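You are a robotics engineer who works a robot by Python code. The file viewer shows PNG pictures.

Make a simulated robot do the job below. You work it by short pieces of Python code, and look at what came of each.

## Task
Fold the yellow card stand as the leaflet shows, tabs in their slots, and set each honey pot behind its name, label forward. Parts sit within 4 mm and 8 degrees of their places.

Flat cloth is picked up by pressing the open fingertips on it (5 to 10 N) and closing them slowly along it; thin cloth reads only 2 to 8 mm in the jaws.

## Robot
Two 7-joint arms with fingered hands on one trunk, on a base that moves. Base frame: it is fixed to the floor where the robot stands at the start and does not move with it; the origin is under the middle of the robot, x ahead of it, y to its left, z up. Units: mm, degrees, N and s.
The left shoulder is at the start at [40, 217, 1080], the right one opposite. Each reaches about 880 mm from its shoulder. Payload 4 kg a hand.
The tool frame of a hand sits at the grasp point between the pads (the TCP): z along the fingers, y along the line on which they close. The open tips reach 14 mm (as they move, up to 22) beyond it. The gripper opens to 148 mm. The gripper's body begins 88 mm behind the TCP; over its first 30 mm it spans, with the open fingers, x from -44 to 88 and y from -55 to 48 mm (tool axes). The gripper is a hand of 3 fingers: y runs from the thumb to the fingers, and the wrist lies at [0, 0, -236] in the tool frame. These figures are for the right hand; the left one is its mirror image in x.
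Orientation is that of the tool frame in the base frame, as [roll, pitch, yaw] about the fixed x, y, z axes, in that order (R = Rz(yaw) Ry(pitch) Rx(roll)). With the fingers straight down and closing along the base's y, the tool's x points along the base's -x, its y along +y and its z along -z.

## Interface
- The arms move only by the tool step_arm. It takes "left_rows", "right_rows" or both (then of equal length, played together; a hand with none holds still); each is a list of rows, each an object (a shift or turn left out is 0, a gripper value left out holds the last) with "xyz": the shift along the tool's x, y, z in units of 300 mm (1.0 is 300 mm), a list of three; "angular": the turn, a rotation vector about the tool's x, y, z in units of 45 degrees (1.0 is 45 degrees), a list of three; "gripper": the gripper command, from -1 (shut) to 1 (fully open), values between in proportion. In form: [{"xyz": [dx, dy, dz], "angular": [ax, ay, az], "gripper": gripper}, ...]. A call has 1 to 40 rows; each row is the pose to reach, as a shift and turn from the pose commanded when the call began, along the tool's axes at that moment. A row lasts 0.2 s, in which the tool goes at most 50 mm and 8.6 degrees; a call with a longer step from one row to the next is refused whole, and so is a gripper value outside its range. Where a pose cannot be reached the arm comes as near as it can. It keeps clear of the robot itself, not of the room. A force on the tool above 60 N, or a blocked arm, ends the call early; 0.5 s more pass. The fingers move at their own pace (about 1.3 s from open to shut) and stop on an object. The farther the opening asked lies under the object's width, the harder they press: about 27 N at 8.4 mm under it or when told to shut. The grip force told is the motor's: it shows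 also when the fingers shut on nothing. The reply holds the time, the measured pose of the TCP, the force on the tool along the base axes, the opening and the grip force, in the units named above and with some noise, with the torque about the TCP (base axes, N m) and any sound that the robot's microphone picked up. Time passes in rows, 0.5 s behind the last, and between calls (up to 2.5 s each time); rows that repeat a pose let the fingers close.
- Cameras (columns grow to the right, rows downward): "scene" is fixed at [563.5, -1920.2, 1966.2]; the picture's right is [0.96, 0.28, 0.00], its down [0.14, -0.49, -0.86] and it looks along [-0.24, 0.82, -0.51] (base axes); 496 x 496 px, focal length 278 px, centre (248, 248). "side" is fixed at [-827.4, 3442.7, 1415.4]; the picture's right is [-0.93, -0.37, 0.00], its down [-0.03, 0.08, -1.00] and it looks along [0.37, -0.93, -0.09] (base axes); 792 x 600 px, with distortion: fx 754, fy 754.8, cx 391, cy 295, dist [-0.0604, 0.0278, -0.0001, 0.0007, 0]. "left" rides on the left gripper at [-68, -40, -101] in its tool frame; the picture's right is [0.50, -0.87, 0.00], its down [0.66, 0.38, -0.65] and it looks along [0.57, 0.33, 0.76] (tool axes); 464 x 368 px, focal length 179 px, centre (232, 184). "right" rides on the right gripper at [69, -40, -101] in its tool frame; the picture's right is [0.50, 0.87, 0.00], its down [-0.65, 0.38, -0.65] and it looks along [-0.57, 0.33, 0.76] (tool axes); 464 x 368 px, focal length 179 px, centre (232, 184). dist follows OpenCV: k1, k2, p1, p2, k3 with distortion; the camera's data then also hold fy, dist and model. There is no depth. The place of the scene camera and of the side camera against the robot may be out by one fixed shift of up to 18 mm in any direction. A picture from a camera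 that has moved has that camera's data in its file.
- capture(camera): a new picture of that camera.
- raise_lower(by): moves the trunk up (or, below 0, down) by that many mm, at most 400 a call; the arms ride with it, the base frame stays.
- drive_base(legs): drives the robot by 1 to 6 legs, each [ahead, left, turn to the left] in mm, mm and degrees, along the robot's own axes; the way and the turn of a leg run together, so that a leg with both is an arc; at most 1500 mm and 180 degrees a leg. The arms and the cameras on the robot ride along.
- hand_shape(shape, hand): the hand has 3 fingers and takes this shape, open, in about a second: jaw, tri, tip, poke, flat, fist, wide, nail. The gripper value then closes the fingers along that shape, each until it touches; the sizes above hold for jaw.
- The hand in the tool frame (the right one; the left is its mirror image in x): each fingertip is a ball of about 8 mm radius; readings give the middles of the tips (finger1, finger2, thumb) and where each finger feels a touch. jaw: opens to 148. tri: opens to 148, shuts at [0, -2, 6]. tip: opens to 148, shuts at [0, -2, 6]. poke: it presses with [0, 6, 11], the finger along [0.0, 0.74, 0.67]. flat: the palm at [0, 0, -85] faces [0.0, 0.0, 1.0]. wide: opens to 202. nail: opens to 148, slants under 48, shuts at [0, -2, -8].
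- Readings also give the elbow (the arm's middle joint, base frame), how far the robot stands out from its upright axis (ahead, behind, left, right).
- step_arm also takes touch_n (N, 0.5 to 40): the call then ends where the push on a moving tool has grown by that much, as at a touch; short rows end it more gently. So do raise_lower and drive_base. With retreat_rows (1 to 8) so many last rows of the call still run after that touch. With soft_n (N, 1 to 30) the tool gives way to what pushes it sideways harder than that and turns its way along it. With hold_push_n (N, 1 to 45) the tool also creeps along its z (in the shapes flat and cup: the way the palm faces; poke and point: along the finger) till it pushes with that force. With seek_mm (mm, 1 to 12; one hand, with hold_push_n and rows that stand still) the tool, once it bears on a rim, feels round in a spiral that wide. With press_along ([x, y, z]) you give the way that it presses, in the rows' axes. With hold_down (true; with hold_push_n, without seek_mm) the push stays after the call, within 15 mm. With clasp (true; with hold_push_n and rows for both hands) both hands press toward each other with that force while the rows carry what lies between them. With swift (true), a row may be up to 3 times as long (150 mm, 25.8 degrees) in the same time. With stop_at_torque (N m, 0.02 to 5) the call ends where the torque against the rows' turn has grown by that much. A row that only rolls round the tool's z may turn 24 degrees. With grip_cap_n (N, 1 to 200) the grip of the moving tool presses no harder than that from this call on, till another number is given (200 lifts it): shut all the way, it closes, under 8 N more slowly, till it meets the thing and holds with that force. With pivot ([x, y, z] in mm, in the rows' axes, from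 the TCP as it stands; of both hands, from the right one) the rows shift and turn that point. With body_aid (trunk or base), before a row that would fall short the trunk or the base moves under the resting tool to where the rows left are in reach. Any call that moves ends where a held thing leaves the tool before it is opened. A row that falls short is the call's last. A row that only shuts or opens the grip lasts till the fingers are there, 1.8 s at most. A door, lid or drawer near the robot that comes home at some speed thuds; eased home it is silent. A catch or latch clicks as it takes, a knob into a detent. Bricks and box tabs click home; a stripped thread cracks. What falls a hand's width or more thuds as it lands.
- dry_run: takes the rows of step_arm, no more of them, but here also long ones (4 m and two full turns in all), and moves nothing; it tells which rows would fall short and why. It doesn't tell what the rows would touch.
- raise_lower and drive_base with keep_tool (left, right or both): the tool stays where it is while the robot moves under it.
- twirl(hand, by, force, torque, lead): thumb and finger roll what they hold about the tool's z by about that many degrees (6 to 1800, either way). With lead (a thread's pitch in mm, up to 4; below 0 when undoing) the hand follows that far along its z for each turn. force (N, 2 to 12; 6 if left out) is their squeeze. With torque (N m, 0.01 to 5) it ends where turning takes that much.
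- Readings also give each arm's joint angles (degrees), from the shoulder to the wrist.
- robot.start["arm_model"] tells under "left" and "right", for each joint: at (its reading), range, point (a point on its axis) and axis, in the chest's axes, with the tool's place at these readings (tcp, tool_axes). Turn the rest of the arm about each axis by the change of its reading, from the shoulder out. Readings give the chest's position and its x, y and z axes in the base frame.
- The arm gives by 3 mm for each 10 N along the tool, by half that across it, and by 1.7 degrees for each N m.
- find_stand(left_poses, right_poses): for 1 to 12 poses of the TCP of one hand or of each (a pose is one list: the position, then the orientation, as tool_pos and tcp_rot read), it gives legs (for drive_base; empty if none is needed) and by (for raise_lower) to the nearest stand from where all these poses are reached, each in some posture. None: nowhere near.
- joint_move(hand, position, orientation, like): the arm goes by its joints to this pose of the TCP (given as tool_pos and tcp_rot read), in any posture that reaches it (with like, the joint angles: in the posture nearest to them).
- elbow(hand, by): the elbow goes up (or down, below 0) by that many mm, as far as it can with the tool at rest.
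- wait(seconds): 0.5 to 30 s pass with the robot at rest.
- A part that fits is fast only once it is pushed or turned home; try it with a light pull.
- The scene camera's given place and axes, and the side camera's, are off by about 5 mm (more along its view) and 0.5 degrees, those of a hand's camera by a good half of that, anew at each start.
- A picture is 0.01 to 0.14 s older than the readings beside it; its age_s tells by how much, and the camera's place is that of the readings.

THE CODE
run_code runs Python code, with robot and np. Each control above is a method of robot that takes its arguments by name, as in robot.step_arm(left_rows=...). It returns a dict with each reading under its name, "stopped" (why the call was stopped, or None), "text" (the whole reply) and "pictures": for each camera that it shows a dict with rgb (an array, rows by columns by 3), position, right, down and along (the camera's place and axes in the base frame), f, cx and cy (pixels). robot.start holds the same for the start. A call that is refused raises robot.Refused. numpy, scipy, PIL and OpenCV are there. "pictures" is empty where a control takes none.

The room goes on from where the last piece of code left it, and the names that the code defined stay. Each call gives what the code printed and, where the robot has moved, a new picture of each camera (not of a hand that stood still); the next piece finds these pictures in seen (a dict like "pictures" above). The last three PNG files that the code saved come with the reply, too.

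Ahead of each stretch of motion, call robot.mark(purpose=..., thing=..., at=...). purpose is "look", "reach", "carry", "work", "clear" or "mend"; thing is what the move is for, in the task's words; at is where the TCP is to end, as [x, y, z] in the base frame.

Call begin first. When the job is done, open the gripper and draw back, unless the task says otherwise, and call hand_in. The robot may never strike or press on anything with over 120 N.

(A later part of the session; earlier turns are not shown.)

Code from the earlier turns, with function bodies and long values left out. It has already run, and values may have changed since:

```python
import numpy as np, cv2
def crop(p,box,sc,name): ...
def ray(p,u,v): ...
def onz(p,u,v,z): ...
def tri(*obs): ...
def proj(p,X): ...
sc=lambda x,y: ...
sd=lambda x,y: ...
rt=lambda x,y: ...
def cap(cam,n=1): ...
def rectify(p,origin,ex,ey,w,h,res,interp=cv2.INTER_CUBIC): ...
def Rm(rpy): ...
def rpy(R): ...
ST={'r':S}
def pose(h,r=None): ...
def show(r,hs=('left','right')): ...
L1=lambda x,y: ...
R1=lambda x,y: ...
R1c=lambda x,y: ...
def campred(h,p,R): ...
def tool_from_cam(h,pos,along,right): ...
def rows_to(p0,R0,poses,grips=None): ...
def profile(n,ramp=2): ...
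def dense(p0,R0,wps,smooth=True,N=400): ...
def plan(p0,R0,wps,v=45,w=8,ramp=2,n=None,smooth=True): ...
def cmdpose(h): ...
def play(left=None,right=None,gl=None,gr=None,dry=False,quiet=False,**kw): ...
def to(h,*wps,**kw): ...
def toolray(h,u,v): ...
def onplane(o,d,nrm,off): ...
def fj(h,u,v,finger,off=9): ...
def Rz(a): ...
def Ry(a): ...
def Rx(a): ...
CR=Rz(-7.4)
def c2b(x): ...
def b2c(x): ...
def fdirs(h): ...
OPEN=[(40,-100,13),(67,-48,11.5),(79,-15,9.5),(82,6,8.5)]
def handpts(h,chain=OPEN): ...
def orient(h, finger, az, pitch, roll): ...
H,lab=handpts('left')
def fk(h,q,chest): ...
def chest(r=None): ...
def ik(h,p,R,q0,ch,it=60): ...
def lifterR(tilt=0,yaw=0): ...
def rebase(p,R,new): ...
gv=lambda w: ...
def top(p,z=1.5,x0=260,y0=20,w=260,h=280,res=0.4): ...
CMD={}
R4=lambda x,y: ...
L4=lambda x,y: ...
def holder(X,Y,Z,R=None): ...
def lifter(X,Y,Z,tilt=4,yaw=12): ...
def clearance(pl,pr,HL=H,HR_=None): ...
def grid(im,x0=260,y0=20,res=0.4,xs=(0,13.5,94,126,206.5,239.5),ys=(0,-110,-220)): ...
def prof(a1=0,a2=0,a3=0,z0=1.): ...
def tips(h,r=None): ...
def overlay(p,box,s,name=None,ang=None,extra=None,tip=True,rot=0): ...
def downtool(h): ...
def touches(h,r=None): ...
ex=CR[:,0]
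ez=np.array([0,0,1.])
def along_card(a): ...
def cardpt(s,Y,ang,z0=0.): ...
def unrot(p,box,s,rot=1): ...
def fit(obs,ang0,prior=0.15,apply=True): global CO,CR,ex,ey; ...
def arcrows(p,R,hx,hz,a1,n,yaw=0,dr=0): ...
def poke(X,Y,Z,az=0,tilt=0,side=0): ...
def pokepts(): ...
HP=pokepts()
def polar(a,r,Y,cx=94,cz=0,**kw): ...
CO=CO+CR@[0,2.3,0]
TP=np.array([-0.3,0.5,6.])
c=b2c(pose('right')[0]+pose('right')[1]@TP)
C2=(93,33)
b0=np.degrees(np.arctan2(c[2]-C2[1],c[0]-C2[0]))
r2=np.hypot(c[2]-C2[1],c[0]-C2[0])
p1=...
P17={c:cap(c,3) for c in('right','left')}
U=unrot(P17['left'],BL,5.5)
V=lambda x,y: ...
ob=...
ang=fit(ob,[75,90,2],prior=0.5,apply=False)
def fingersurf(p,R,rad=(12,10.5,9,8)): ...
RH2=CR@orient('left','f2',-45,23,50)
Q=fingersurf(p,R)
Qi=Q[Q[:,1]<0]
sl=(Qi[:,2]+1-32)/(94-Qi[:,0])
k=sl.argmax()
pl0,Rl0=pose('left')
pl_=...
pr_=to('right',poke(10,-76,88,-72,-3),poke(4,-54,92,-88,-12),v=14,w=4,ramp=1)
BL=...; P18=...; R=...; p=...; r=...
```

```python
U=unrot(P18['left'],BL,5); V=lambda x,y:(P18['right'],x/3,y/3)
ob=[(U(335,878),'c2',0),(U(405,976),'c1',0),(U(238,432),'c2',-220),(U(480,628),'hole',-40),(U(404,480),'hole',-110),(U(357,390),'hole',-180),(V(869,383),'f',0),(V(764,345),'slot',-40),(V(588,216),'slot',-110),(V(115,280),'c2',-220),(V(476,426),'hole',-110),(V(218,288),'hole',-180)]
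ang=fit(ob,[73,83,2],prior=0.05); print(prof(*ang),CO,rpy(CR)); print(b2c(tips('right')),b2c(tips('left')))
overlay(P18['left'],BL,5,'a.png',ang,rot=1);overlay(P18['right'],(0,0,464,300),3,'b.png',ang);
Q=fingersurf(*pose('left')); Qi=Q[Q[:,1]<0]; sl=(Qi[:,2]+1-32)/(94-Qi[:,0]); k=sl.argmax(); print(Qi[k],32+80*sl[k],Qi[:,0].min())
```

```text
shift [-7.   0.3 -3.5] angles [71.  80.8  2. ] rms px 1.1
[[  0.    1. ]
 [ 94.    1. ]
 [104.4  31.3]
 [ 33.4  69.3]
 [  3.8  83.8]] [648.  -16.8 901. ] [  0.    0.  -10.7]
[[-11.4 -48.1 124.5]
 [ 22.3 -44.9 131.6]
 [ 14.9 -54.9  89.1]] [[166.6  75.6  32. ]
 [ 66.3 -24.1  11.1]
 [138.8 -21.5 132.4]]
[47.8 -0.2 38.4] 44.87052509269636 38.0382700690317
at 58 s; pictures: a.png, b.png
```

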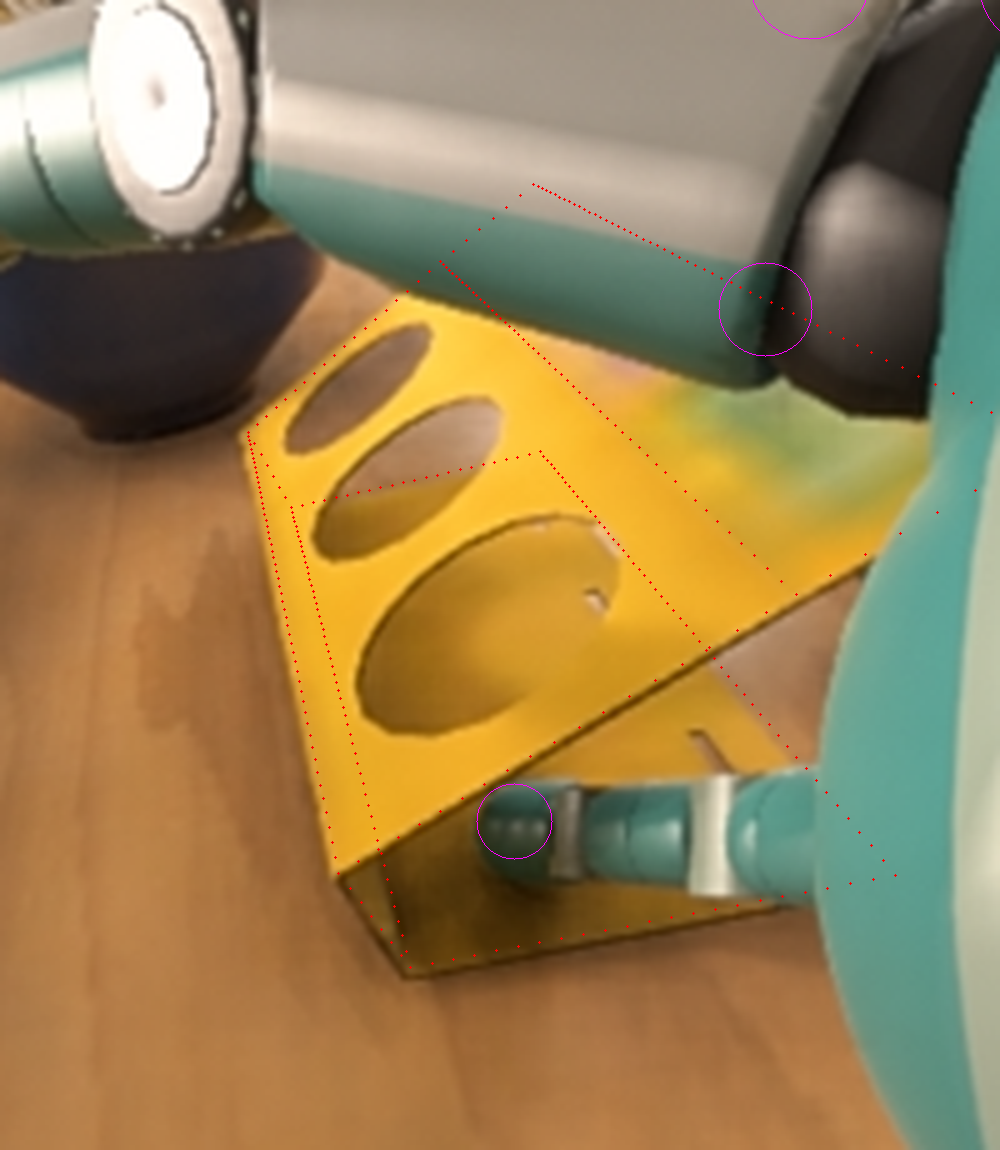

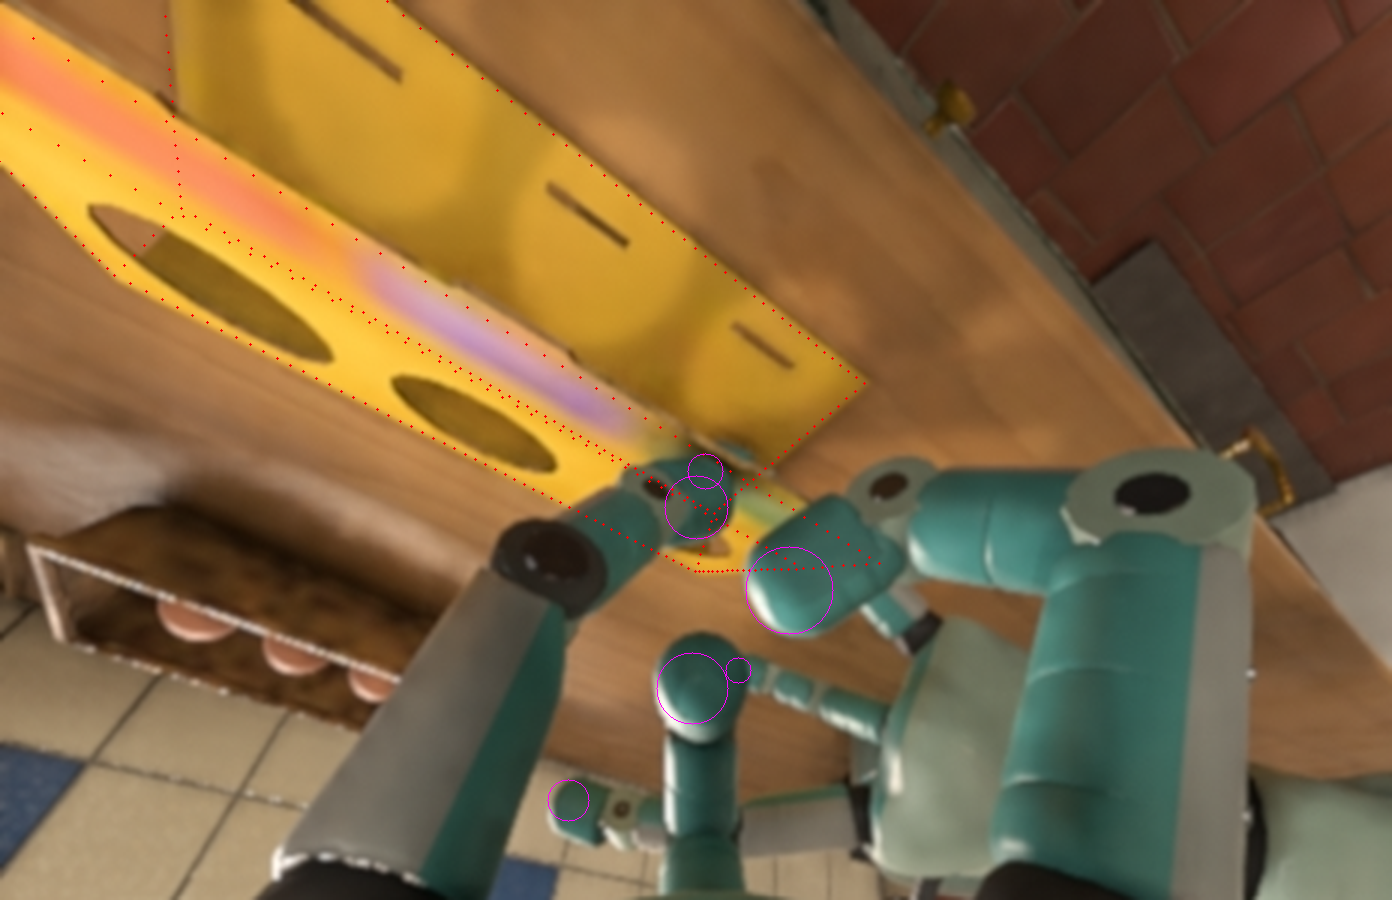

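```python
CMD['right']=pose('right')
def wall(x3,z3,psi,s,Y=-54,az=-85,tilt=-12):
    a=np.radians(psi); return poke(x3+s*np.cos(a)+9.5*np.sin(a),Y,z3+s*np.sin(a)-9.5*np.cos(a),az,tilt)
print(rpy(wall(0,0,0,0)[1]),ST['r']['right_tcp_rot'])
p1=[wall(30,65,157,24),wall(24,55,165,24),wall(19,46,174,24,tilt=-13),wall(17,44,186,24,tilt=-14),wall(15,44,200,24,tilt=-16),wall(14,44,214,23,tilt=-18),wall(13,44,227,23,tilt=-20),wall(12,44,237,22,tilt=-21)]
print([b2c(p+R@TP) for p,R in p1]); print([clearance(pose('left'),x,HR_=HP)[0] for x in p1])
robot.mark(purpose='work',thing='yellow card stand',at=p1[-1][0].round().tolist())
r=play(right=p1+[p1[-1]]*2); show(r,['left'])
print(b2c(tips('right')),b2c(tips('left'))); print(touches('right'),touches('left'))
P19={c:cap(c,3) for c in('right','left')}
overlay(P19['left'],BL,5,'a.png',(93,78,66),rot=1);overlay(P19['right'],(0,0,464,300),3,'b.png',(93,78,66));
```

```text
[-178.9   12.   174.4] [-179.7, 11.9, 175.0]
[array([ 11.6, -54. ,  83.1]), array([  3.3, -54. ,  70.4]), array([ -3.9, -54. ,  58. ]), array([ -7.9, -54. ,  50.9]), array([-10.8, -54. ,  44.7]), array([-10.4, -54. ,  39. ]), array([ -9.6, -54. ,  33.7]), array([ -7.9, -54. ,  30.7])]
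[34, 40, 37, 37, 37, 37, 38, 38]
t 60.6 stopped None base [246.0, -187.6, 17.7] chest [248.1, -187.9, 1078.1]
right [625.7, -66.2, 940.3] [-178.2, 21.2, 174.5] F [-1.8, 1.7, 5.3] M [0.0, -0.06, 0.01] w 0.0 g 0.0 poke
   q [101.2, 6.3, -84.8, 117.8, -142.3, 135.8, 172.7] elbow [696.8, -285.2, 1152.0] tips [[17.7, 9.1, -33.0], [-16.9, 8.9, -33.0], [-0.1, 1.2, 5.4]]
  * left_mean force [-0.31, 1.18, 12.68]
  * left_still pressing with 13
  * left_touch [None, [73.8, 47.1, 11.5], None]
  * right_mean force [-1.39, 1.02, 5.22]
  * right_touch [None, None, [-4.8, 3.2, 14.2]]
  * right joints allow a turn about the tool's z of [10.0, -360.0]
TEXT ['left_mean force: [-0.31, 1.18, 12.68]', 'left_still pressing with: 13', 'left_touch: [-, [73.8, 47.1, 11.5], -]', 'right_mean force: [-1.39, 1.02, 5.22]', 'right_touch: [-, -, [-4.8, 3.2, 14.2]]', "right joints allow a turn about the tool's z of: [10.0, -360.0]"]
t 60.6 stopped None base [246.0, -187.6, 17.7] chest [248.1, -187.9, 1078.1]
left [767.1, -24.4, 960.9] [-113.0, 8.9, -146.2] F [-0.3, 1.9, 13.0] M [-0.64, 0.72, -0.18] w 147.2 g 0.1 jaw
   q [70.8, 40.1, -66.8, 108.1, -102.4, 43.8, -31.6] elbow [421.7, 320.0, 991.9] tips [[-71.0, 40.5, 6.0], [71.1, 40.8, 5.6], [0.0, -82.9, 6.0]]
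  * left_mean force [-0.31, 1.18, 12.68]
  * left_still pressing with 13
  * left_touch [None, [73.8, 47.1, 11.5], None]
  * right_mean force [-1.39, 1.02, 5.22]
  * right_touch [None, None, [-4.8, 3.2, 14.2]]
  * right joints allow a turn about the tool's z of [10.0, -360.0]
[[-41.9 -45.1  63.4]
 [ -9.7 -42.4  75.9]
 [-10.8 -51.4  34.3]] [[165.6  75.5  31.7]
 [ 65.2 -22.5   9.6]
 [136.8 -20.3 133. ]]
[None, None, array([ -3.4, -49. ,  27.7])] [None, array([ 66.2, -25.6,   1.2]), None]
at 61 s; pictures: scene, right, side, a.png, b.png
```

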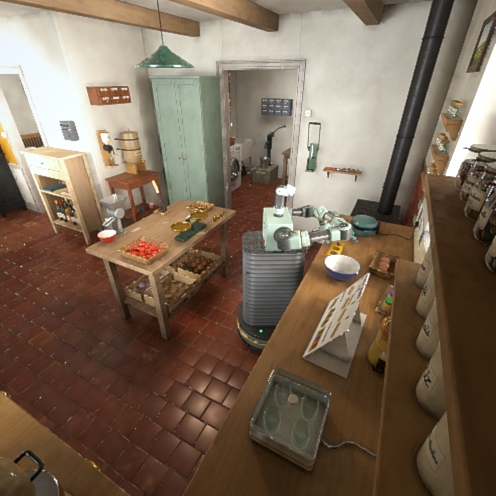

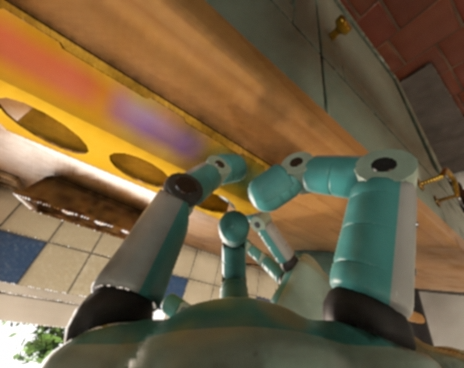

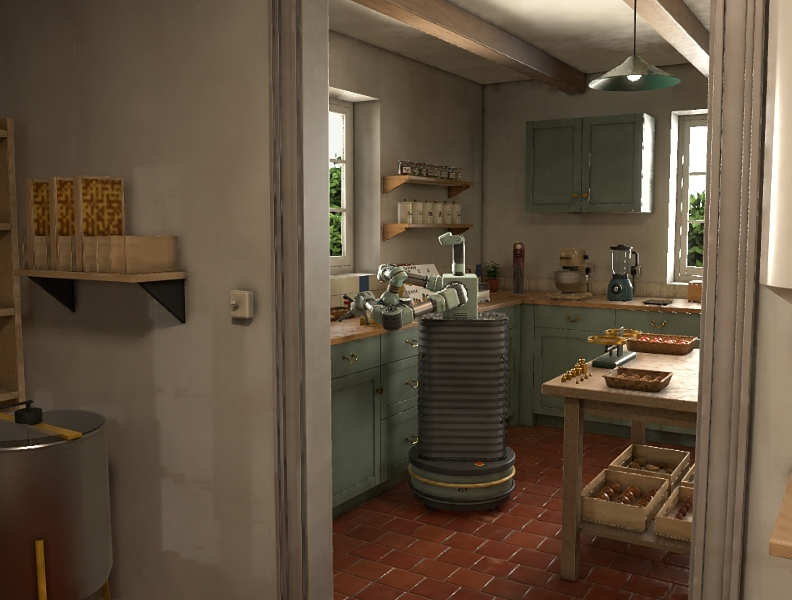

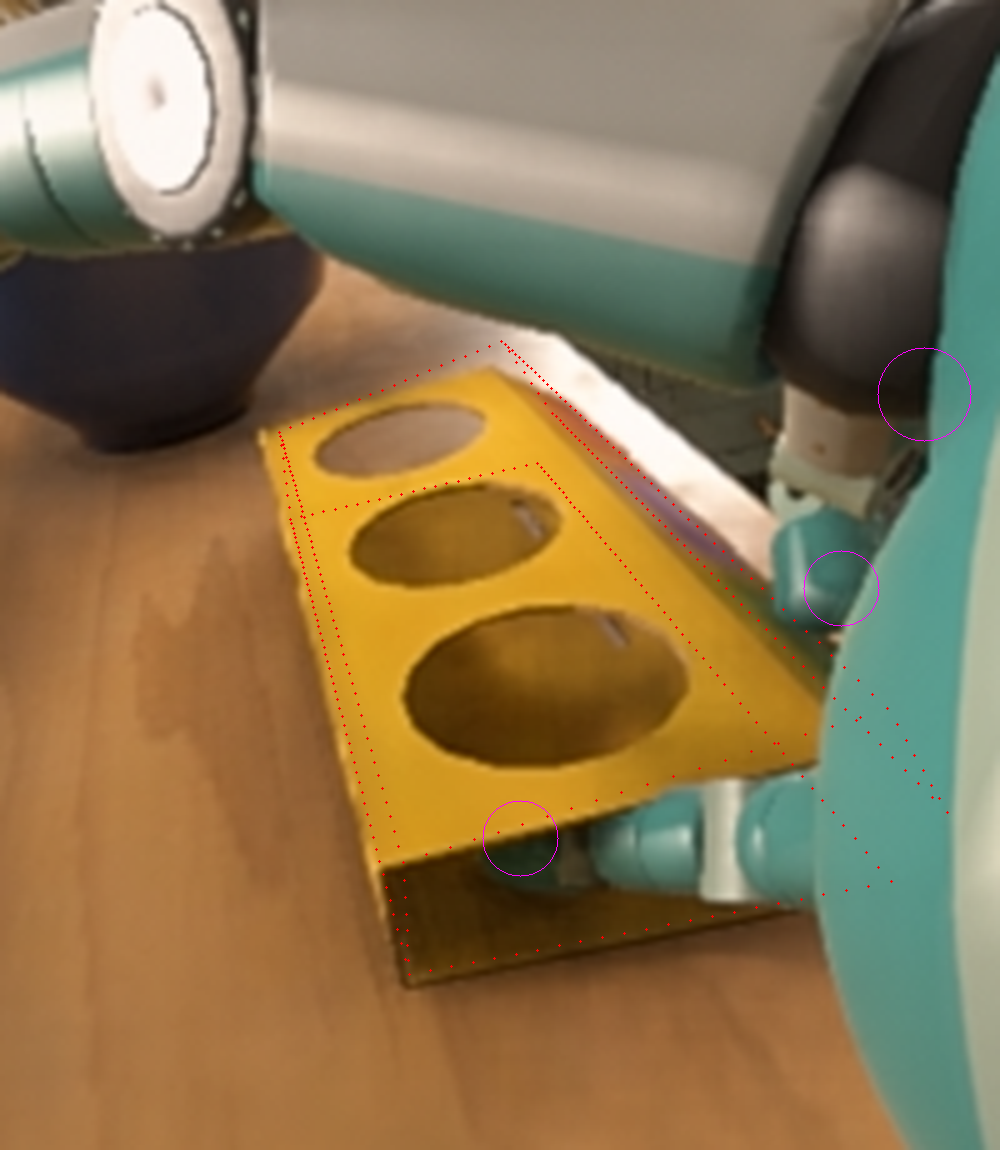

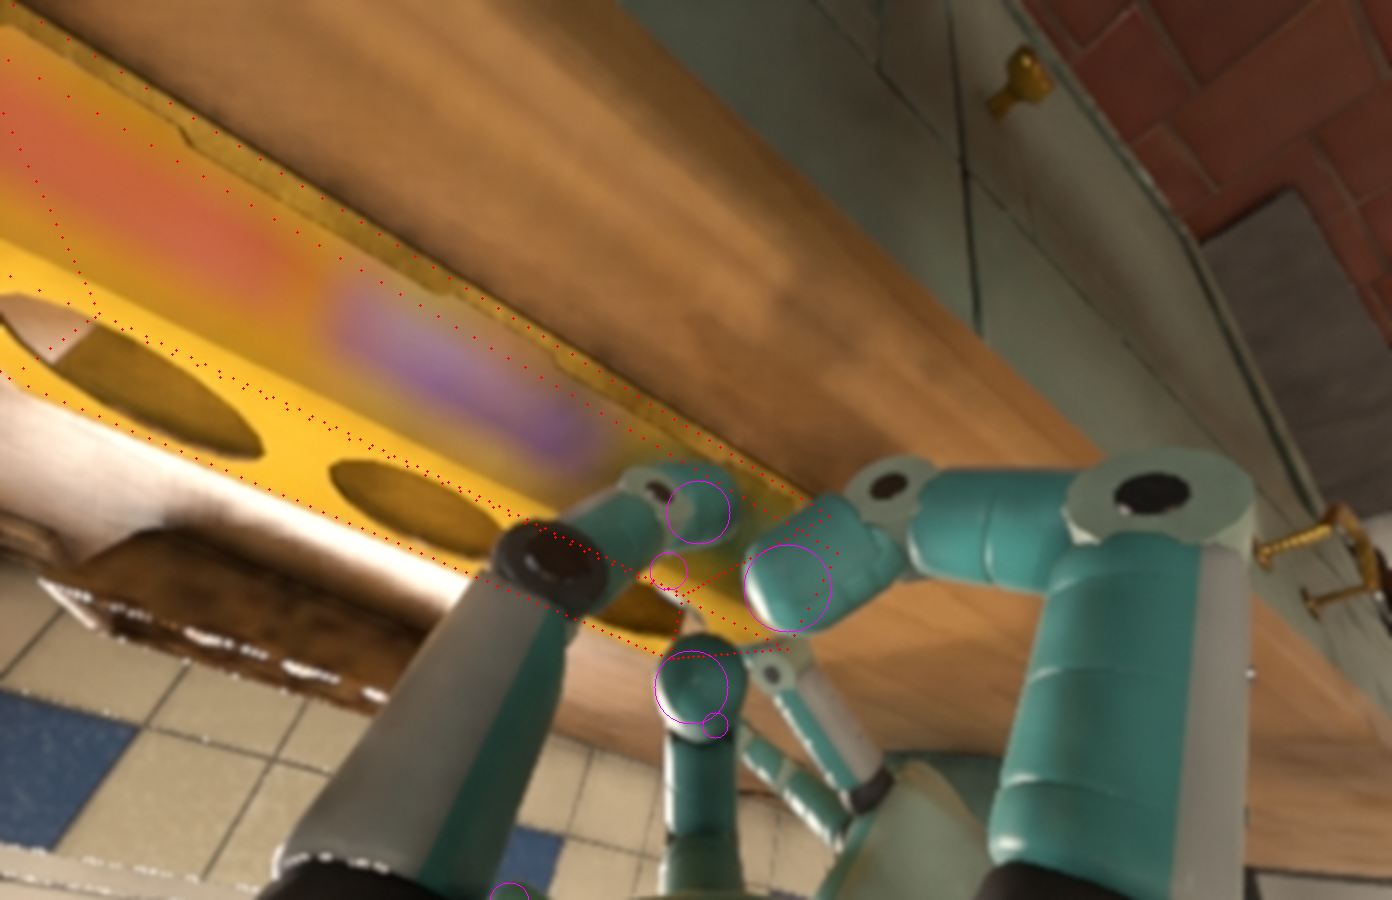

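```python
U=unrot(P19['left'],BL,5); V=lambda x,y:(P19['right'],x/3,y/3)
ob=[(U(380,868),'c2',0),(U(406,985),'c1',0),(U(260,436),'c2',-220),(U(492,368),'c3',-220),(U(535,682),'hole',-40),(U(450,534),'hole',-110),(U(398,440),'hole',-180),(U(614,630),'slot',-110),(U(527,519),'slot',-180),(V(420,510),'hole',-110),(V(140,380),'hole',-180),(V(447,293),'e',-124),(V(556,358),'e',-96),(V(187,142),'e',-166)]
ang=fit(ob,[88,85,45],prior=0.3,apply=False); print(prof(*ang))
overlay(P19['left'],BL,5,'a.png',ang,rot=1);overlay(P19['right'],(0,0,464,300),3,'b.png',ang);
```

```text
shift [ 1.1 -0.3 -0.2] angles [88.  89.1 32.8] rms px 1.52
[[  0.    1. ]
 [ 94.    1. ]
 [ 95.1  33. ]
 [ 14.7  36.9]
 [-13.9  20.4]]
at 61 s; pictures: a.png, b.png
```

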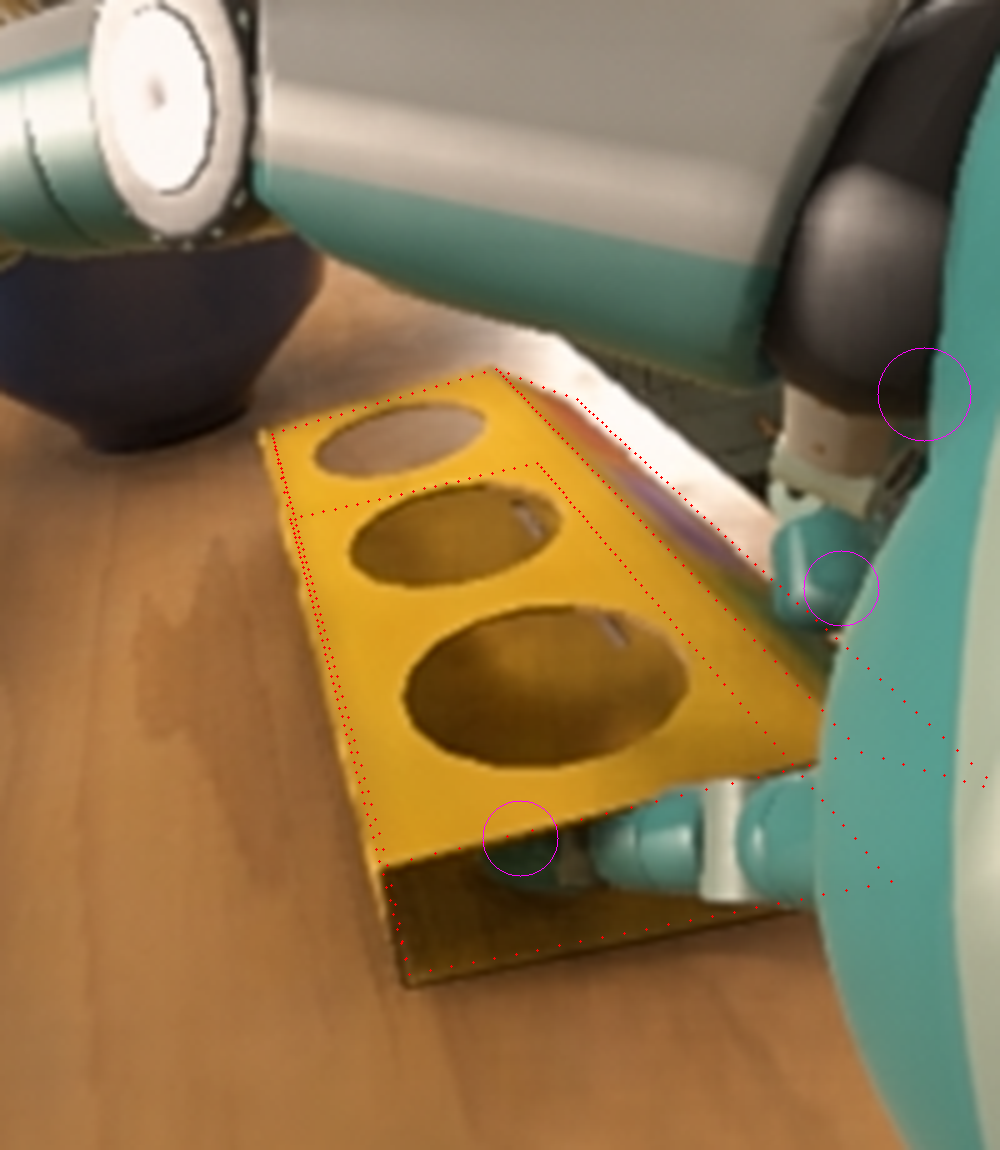

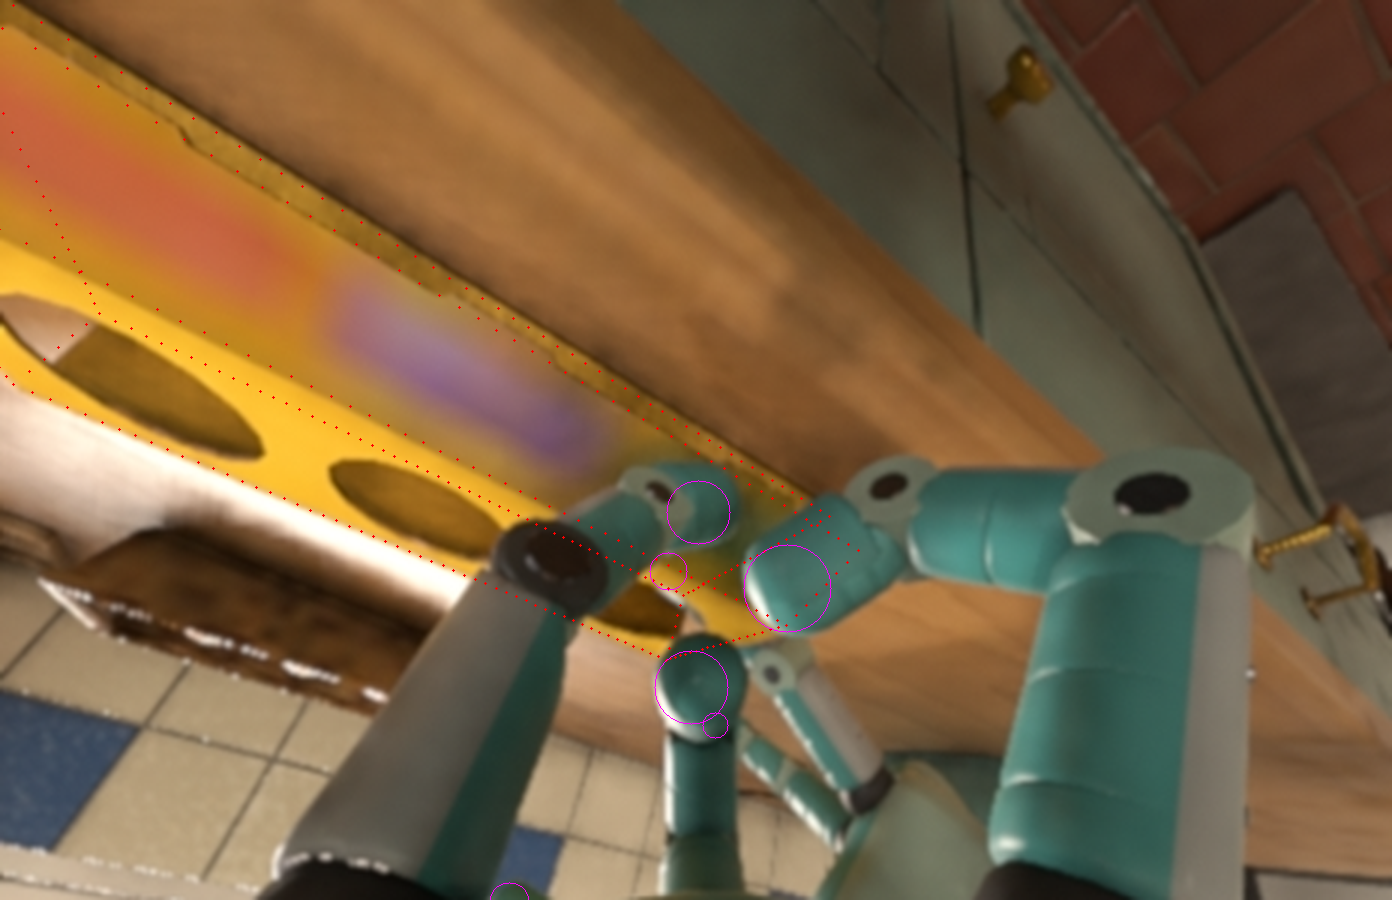

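```python
p1=[poke(X,-54,Z,az,tl) for X,Z,az,tl in[(-6.5,28,-84,-21),(-4.5,25,-83,-21.5),(-1.5,22,-82,-22),(2,20,-81,-22.5),(5.5,18.5,-80,-23),(9,17.5,-80,-23),(11,17.5,-80,-23)]]
robot.mark(purpose='work',thing='yellow card stand',at=p1[-1][0].round().tolist())
r=play(right=p1+[p1[-1]]*2); show(r,['left'])
print(b2c(tips('right')),b2c(tips('left'))); print(touches('right'),touches('left'))
P20={c:cap(c,3) for c in('right','left')}
overlay(P20['left'],BL,5,'a.png',(80,95,85),rot=1);overlay(P20['right'],(0,0,464,300),3,'b.png',(80,95,85));
```

```text
t 62.6 stopped None base [246.0, -187.7, 17.7] chest [247.5, -189.6, 1078.4]
right [645.4, -70.5, 924.0] [-175.6, 23.0, 179.9] F [-1.9, -0.6, -0.1] M [-0.01, 0.01, -0.03] w 0.0 g 0.1 poke
   q [100.9, 7.6, -88.6, 117.6, -143.7, 132.7, 168.2] elbow [698.7, -293.1, 1151.0] tips [[17.7, 9.1, -33.0], [-16.9, 8.9, -33.0], [-0.5, -0.7, 5.3]]
  * left_mean force [0.56, -1.09, 14.68]
  * left_still pressing with 13
  * left_touch [None, [73.9, 50.0, 10.7], None]
  * right_mean force [-1.52, 0.19, 0.79]
  * right_touch [None, None, [-5.7, -1.8, 10.9]]
  * right joints allow a turn about the tool's z of [20.0, -360.0]
TEXT ['left_mean force: [0.56, -1.09, 14.68]', 'left_still pressing with: 13', 'left_touch: [-, [73.9, 50.0, 10.7], -]', 'right_mean force: [-1.52, 0.19, 0.79]', 'right_touch: [-, -, [-5.7, -1.8, 10.9]]', "right joints allow a turn about the tool's z of: [20.0, -360.0]"]
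t 62.6 stopped None base [246.0, -187.7, 17.7] chest [247.5, -189.6, 1078.4]
left [767.0, -24.7, 962.1] [-113.6, 8.7, -145.8] F [0.8, -1.2, 14.1] M [-0.48, 0.83, 0.09] w 147.3 g 0.1 jaw
   q [71.2, 40.1, -66.9, 108.3, -103.2, 44.2, -30.4] elbow [423.0, 316.3, 993.5] tips [[-71.0, 40.5, 6.0], [70.8, 42.0, 5.3], [-0.6, -81.7, 5.3]]
  * left_mean force [0.56, -1.09, 14.68]
  * left_still pressing with 13
  * left_touch [None, [73.9, 50.0, 10.7], None]
  * right_mean force [-1.52, 0.19, 0.79]
  * right_touch [None, None, [-5.7, -1.8, 10.9]]
  * right joints allow a turn about the tool's z of [20.0, -360.0]
[[-23.1 -47.1  45.7]
 [  8.2 -41.4  59.3]
 [ 10.1 -53.8  18.4]] [[164.7  75.8  32.8]
 [ 64.7 -22.2  10.2]
 [137.5 -19.5 133.1]]
[None, None, array([ 17.2, -54. ,  15.4])] [None, array([ 64.8, -24.6,   0.4]), None]
at 63 s; pictures: scene, right, side, a.png, b.png
```

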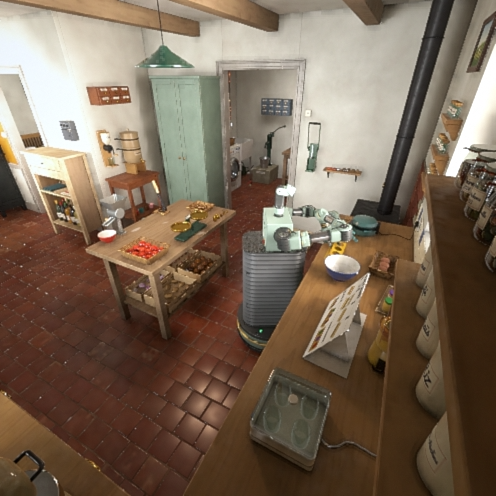

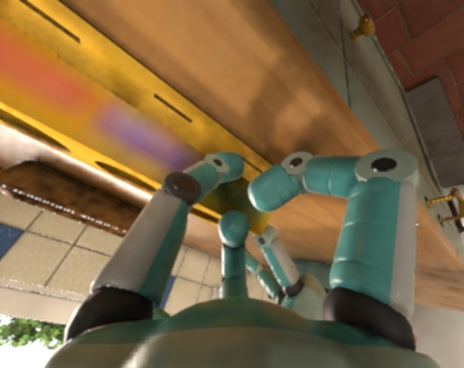

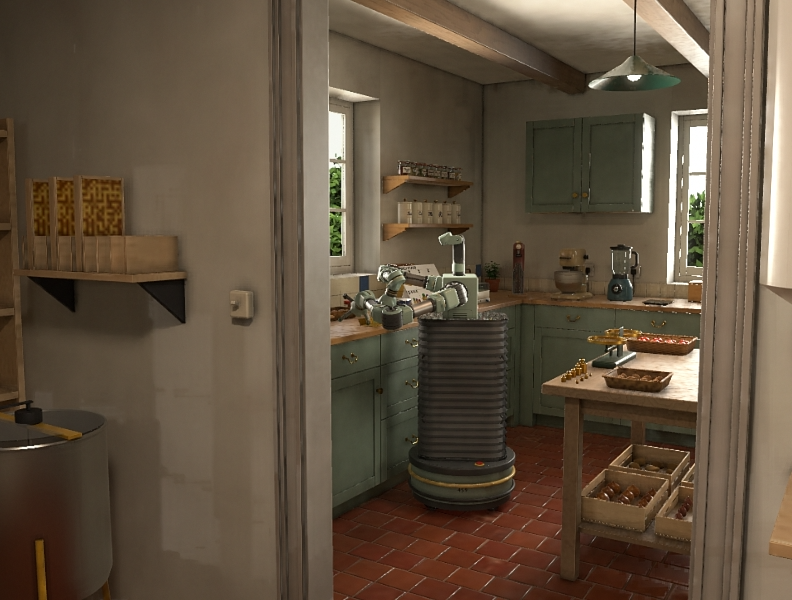

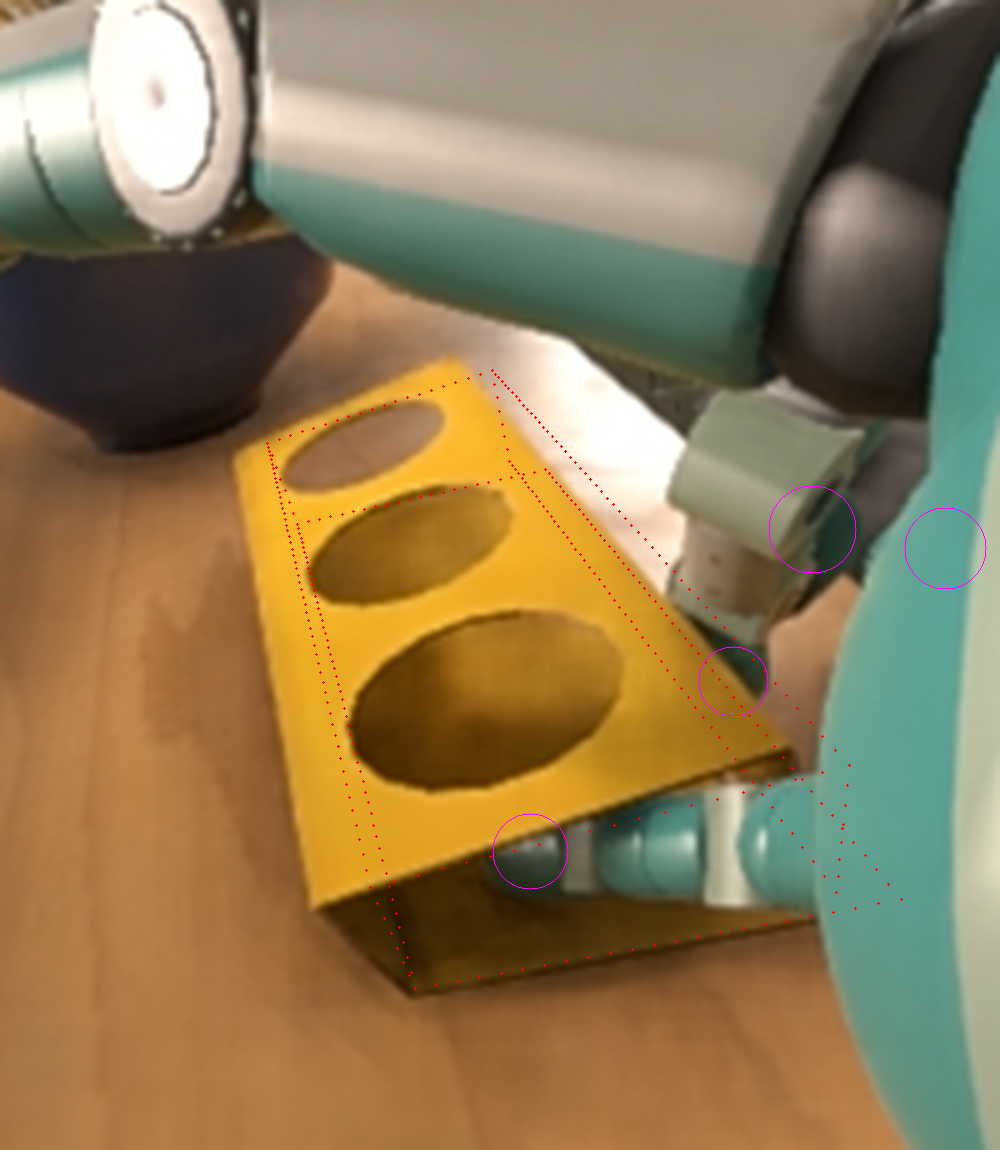

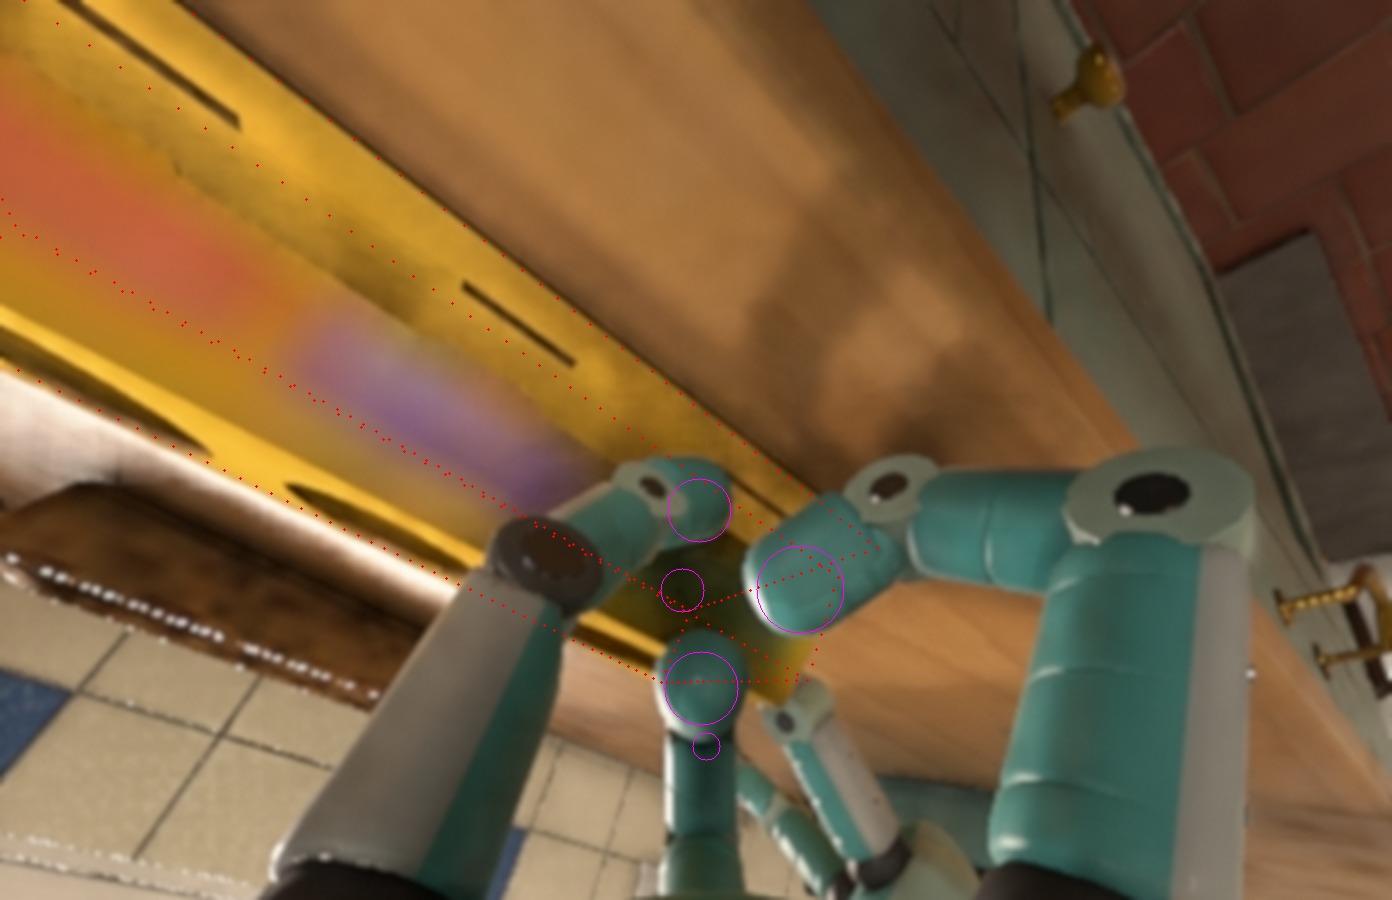

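```python
U=unrot(P20['left'],BL,5); V=lambda x,y:(P20['right'],x/3,y/3)
ob=[(U(314,908),'c2',0),(U(412,992),'c1',0),(U(236,462),'c2',-220),(U(452,358),'c3',-220),(U(790,748),'c3',0),(U(475,698),'hole',-40),(U(407,545),'hole',-110),(U(362,447),'hole',-180),(V(521,326),'slot',-110),(V(240,122),'slot',-166),(V(178,170),'e',-166),(V(787,706),'c3',0)]
ang=fit(ob,[60,108,70],prior=0.3,apply=False); print(prof(*ang))
overlay(P20['left'],BL,5,'a.png',ang,rot=1);overlay(P20['right'],(0,0,464,300),3,'b.png',ang);
```

```text
shift [0.9 0.1 0.2] angles [ 64.1 103.7  76. ] rms px 1.0
[[  0.    1. ]
 [ 94.    1. ]
 [108.   29.8]
 [ 29.3  46.8]
 [ 14.7  17.2]]
at 63 s; pictures: a.png, b.png
```

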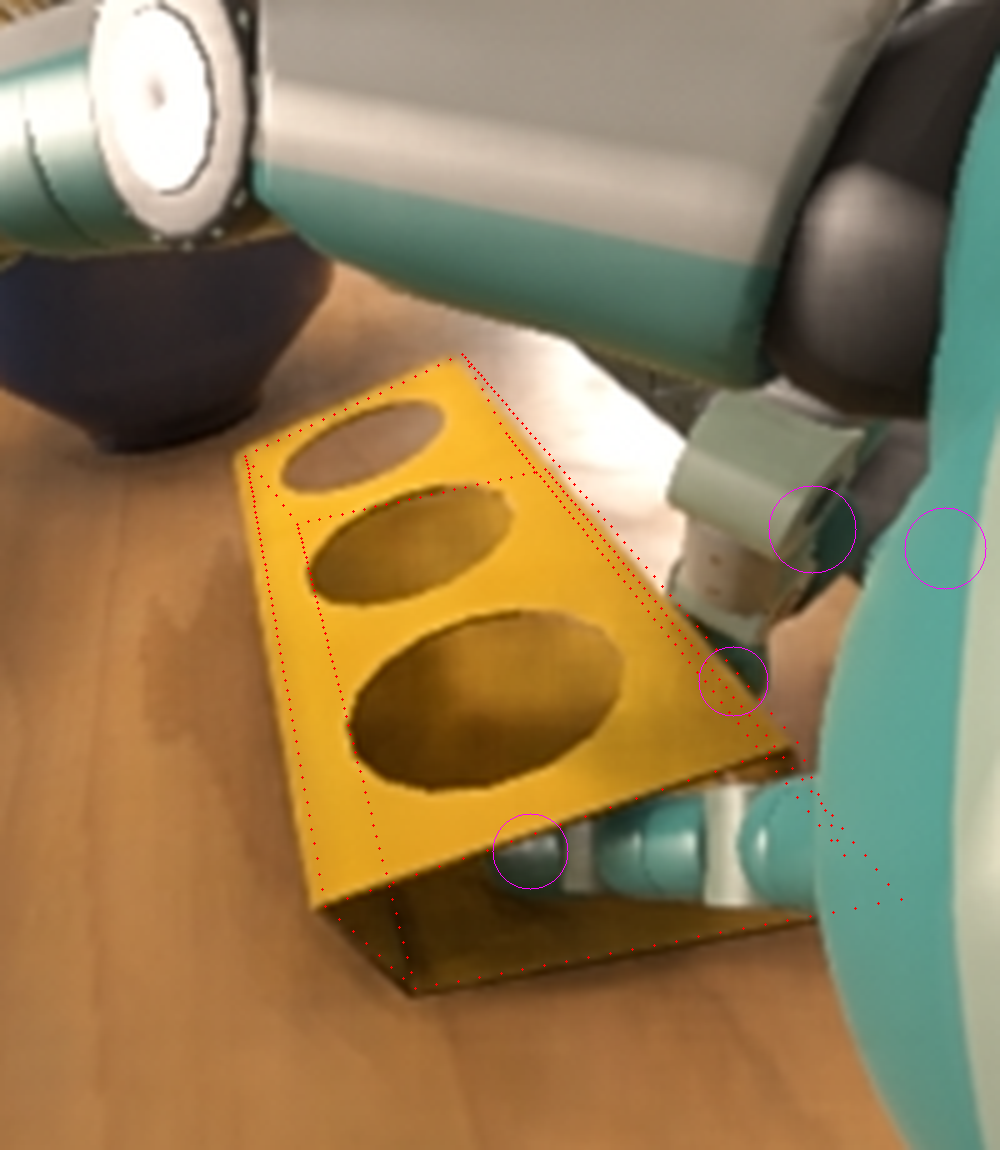

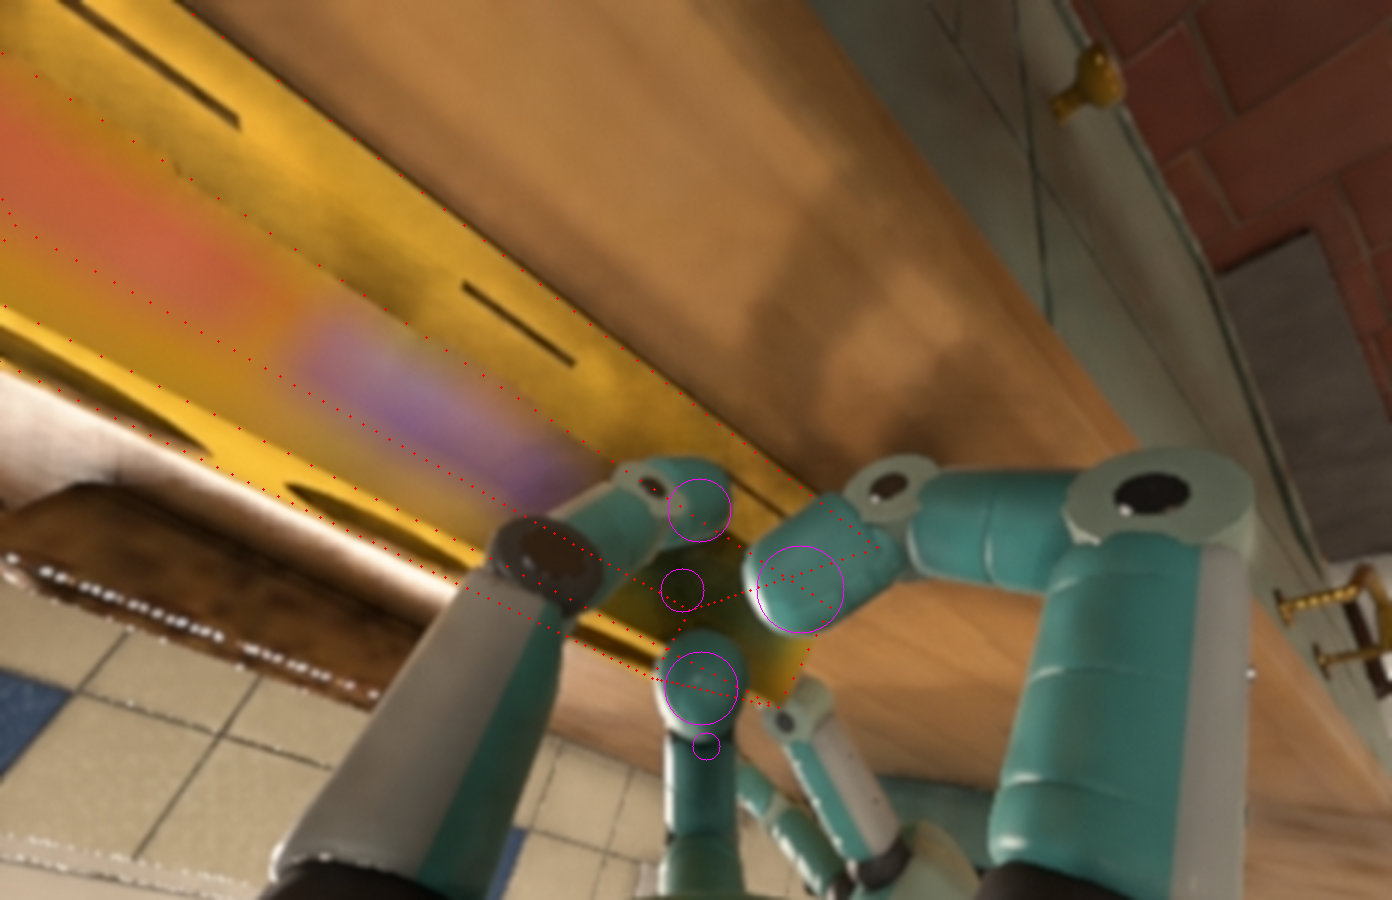

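```python
HO,_=handpts('right',OPEN)
def across(Xc,Z,Y=-112,tilt=-4,az=-60):
    R=CR@Ry(tilt)@Rz(az)@orient('right','th',0,90,180); return c2b([Xc,Y,Z])-R@np.array([0,0,6.]),R
CMD['right']=pose('right')
pa=across(72,92)
p1=to('right',poke(-12,-56,26,-80,-23),poke(-18,-70,70,-74,-16),poke(15,-92,96,-67,-10),pa,v=22,w=6,ramp=1)
print(len(p1),[clearance(pose('left'),x,HR_=HP)[0] for x in p1],[clearance(pose('left'),across(72,z),HR_=HO) for z in(92,60,26)],clearance(pose('left'),across(60,26),HR_=HO))
r=play(right=p1+[across(72,26),across(60,26)],dry=True)
if 'short' not in r['text']:
    robot.mark(purpose='reach',thing='yellow card stand',at=across(72,26)[0].round().tolist())
    r=play(right=p1)
    r=robot.hand_shape(shape='jaw',hand='right'); show(r)
    print(b2c(tips('right')),b2c(tips('left')))
    P21={c:cap(c,3) for c in('right','left')}
    overlay(P21['left'],BL,5,'a.png',(71,88,66),rot=1);overlay(P21['right'],(0,0,464,300),3,'b.png',(71,88,66));
```

```text
9 [31, 39, 43, 51, 60, 54, 45, 35, 31] [(22, 'th', 'f2'), (32, 'th', 'f2'), (37, 'f2', 'f2')] (27, 'f2', 'f2')
11 rows; every row is in reach
right fingertips at the last pose, as now bent (base frame): [[666.0, -135.0, 965.0], [698.0, -124.0, 967.0], [688.0, -139.0, 927.0]]
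t 65.1 stopped None base [246.0, -187.7, 17.7] chest [249.2, -189.3, 1078.8]
right [699.8, -142.1, 999.8] [-178.4, 3.2, -160.7] F [1.1, -0.3, 0.4] M [-0.02, -0.03, 0.0] w 0.0 g 0.0 poke
   q [104.9, 26.3, -80.2, 106.3, -122.2, 128.7, 124.6] elbow [701.9, -414.4, 1172.4] tips [[17.7, 9.1, -33.0], [-16.9, 8.9, -33.0], [-0.9, 0.2, 6.2]]
  * left_still pressing with 13
  * left_touch [None, [74.6, 48.9, 10.5], None]
  * right joints allow a turn about the tool's z of [70.0, -300.0]
TEXT ['left_still pressing with: 13', 'left_touch: [-, [74.6, 48.9, 10.5], -]', "right joints allow a turn about the tool's z of: [70.0, -300.0]"]
t 66.0 stopped None base [246.0, -187.7, 17.7] chest [249.2, -189.0, 1078.8]
left [767.1, -24.2, 962.1] [-113.8, 9.0, -146.1] F [-0.5, 1.6, 13.1] M [-0.32, 0.69, -0.04] w 148.1 g 0.0 jaw
   q [71.3, 40.1, -67.0, 108.3, -103.2, 44.4, -30.9] elbow [421.4, 320.7, 995.4] tips [[-71.0, 40.5, 6.0], [70.6, 40.7, 6.7], [-0.6, -81.7, 5.3]]
right [699.6, -141.8, 999.8] [-178.5, 3.4, -160.7] F [0.1, -0.2, 0.2] M [-0.01, 0.0, -0.01] w 146.0 g 0.1 jaw
   q [104.9, 26.3, -80.2, 106.4, -122.2, 128.7, 124.7] elbow [701.9, -414.4, 1172.4] tips [[69.5, 39.9, 6.3], [-67.9, 39.7, 6.0], [0.1, -80.5, 7.4]]
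  * left_still pressing with 13
  * left_touch [None, [74.8, 48.9, 12.5], None]
[[  -5.6 -113.3   87.3]
 [ 113.2  -44.8   95.8]
 [ 114.5 -182.9   93.5]] [[165.1  76.2  33.2]
 [ 66.  -22.3  10.6]
 [137.3 -19.6 132.9]]
at 66 s; pictures: scene, right, side, a.png, b.png
```

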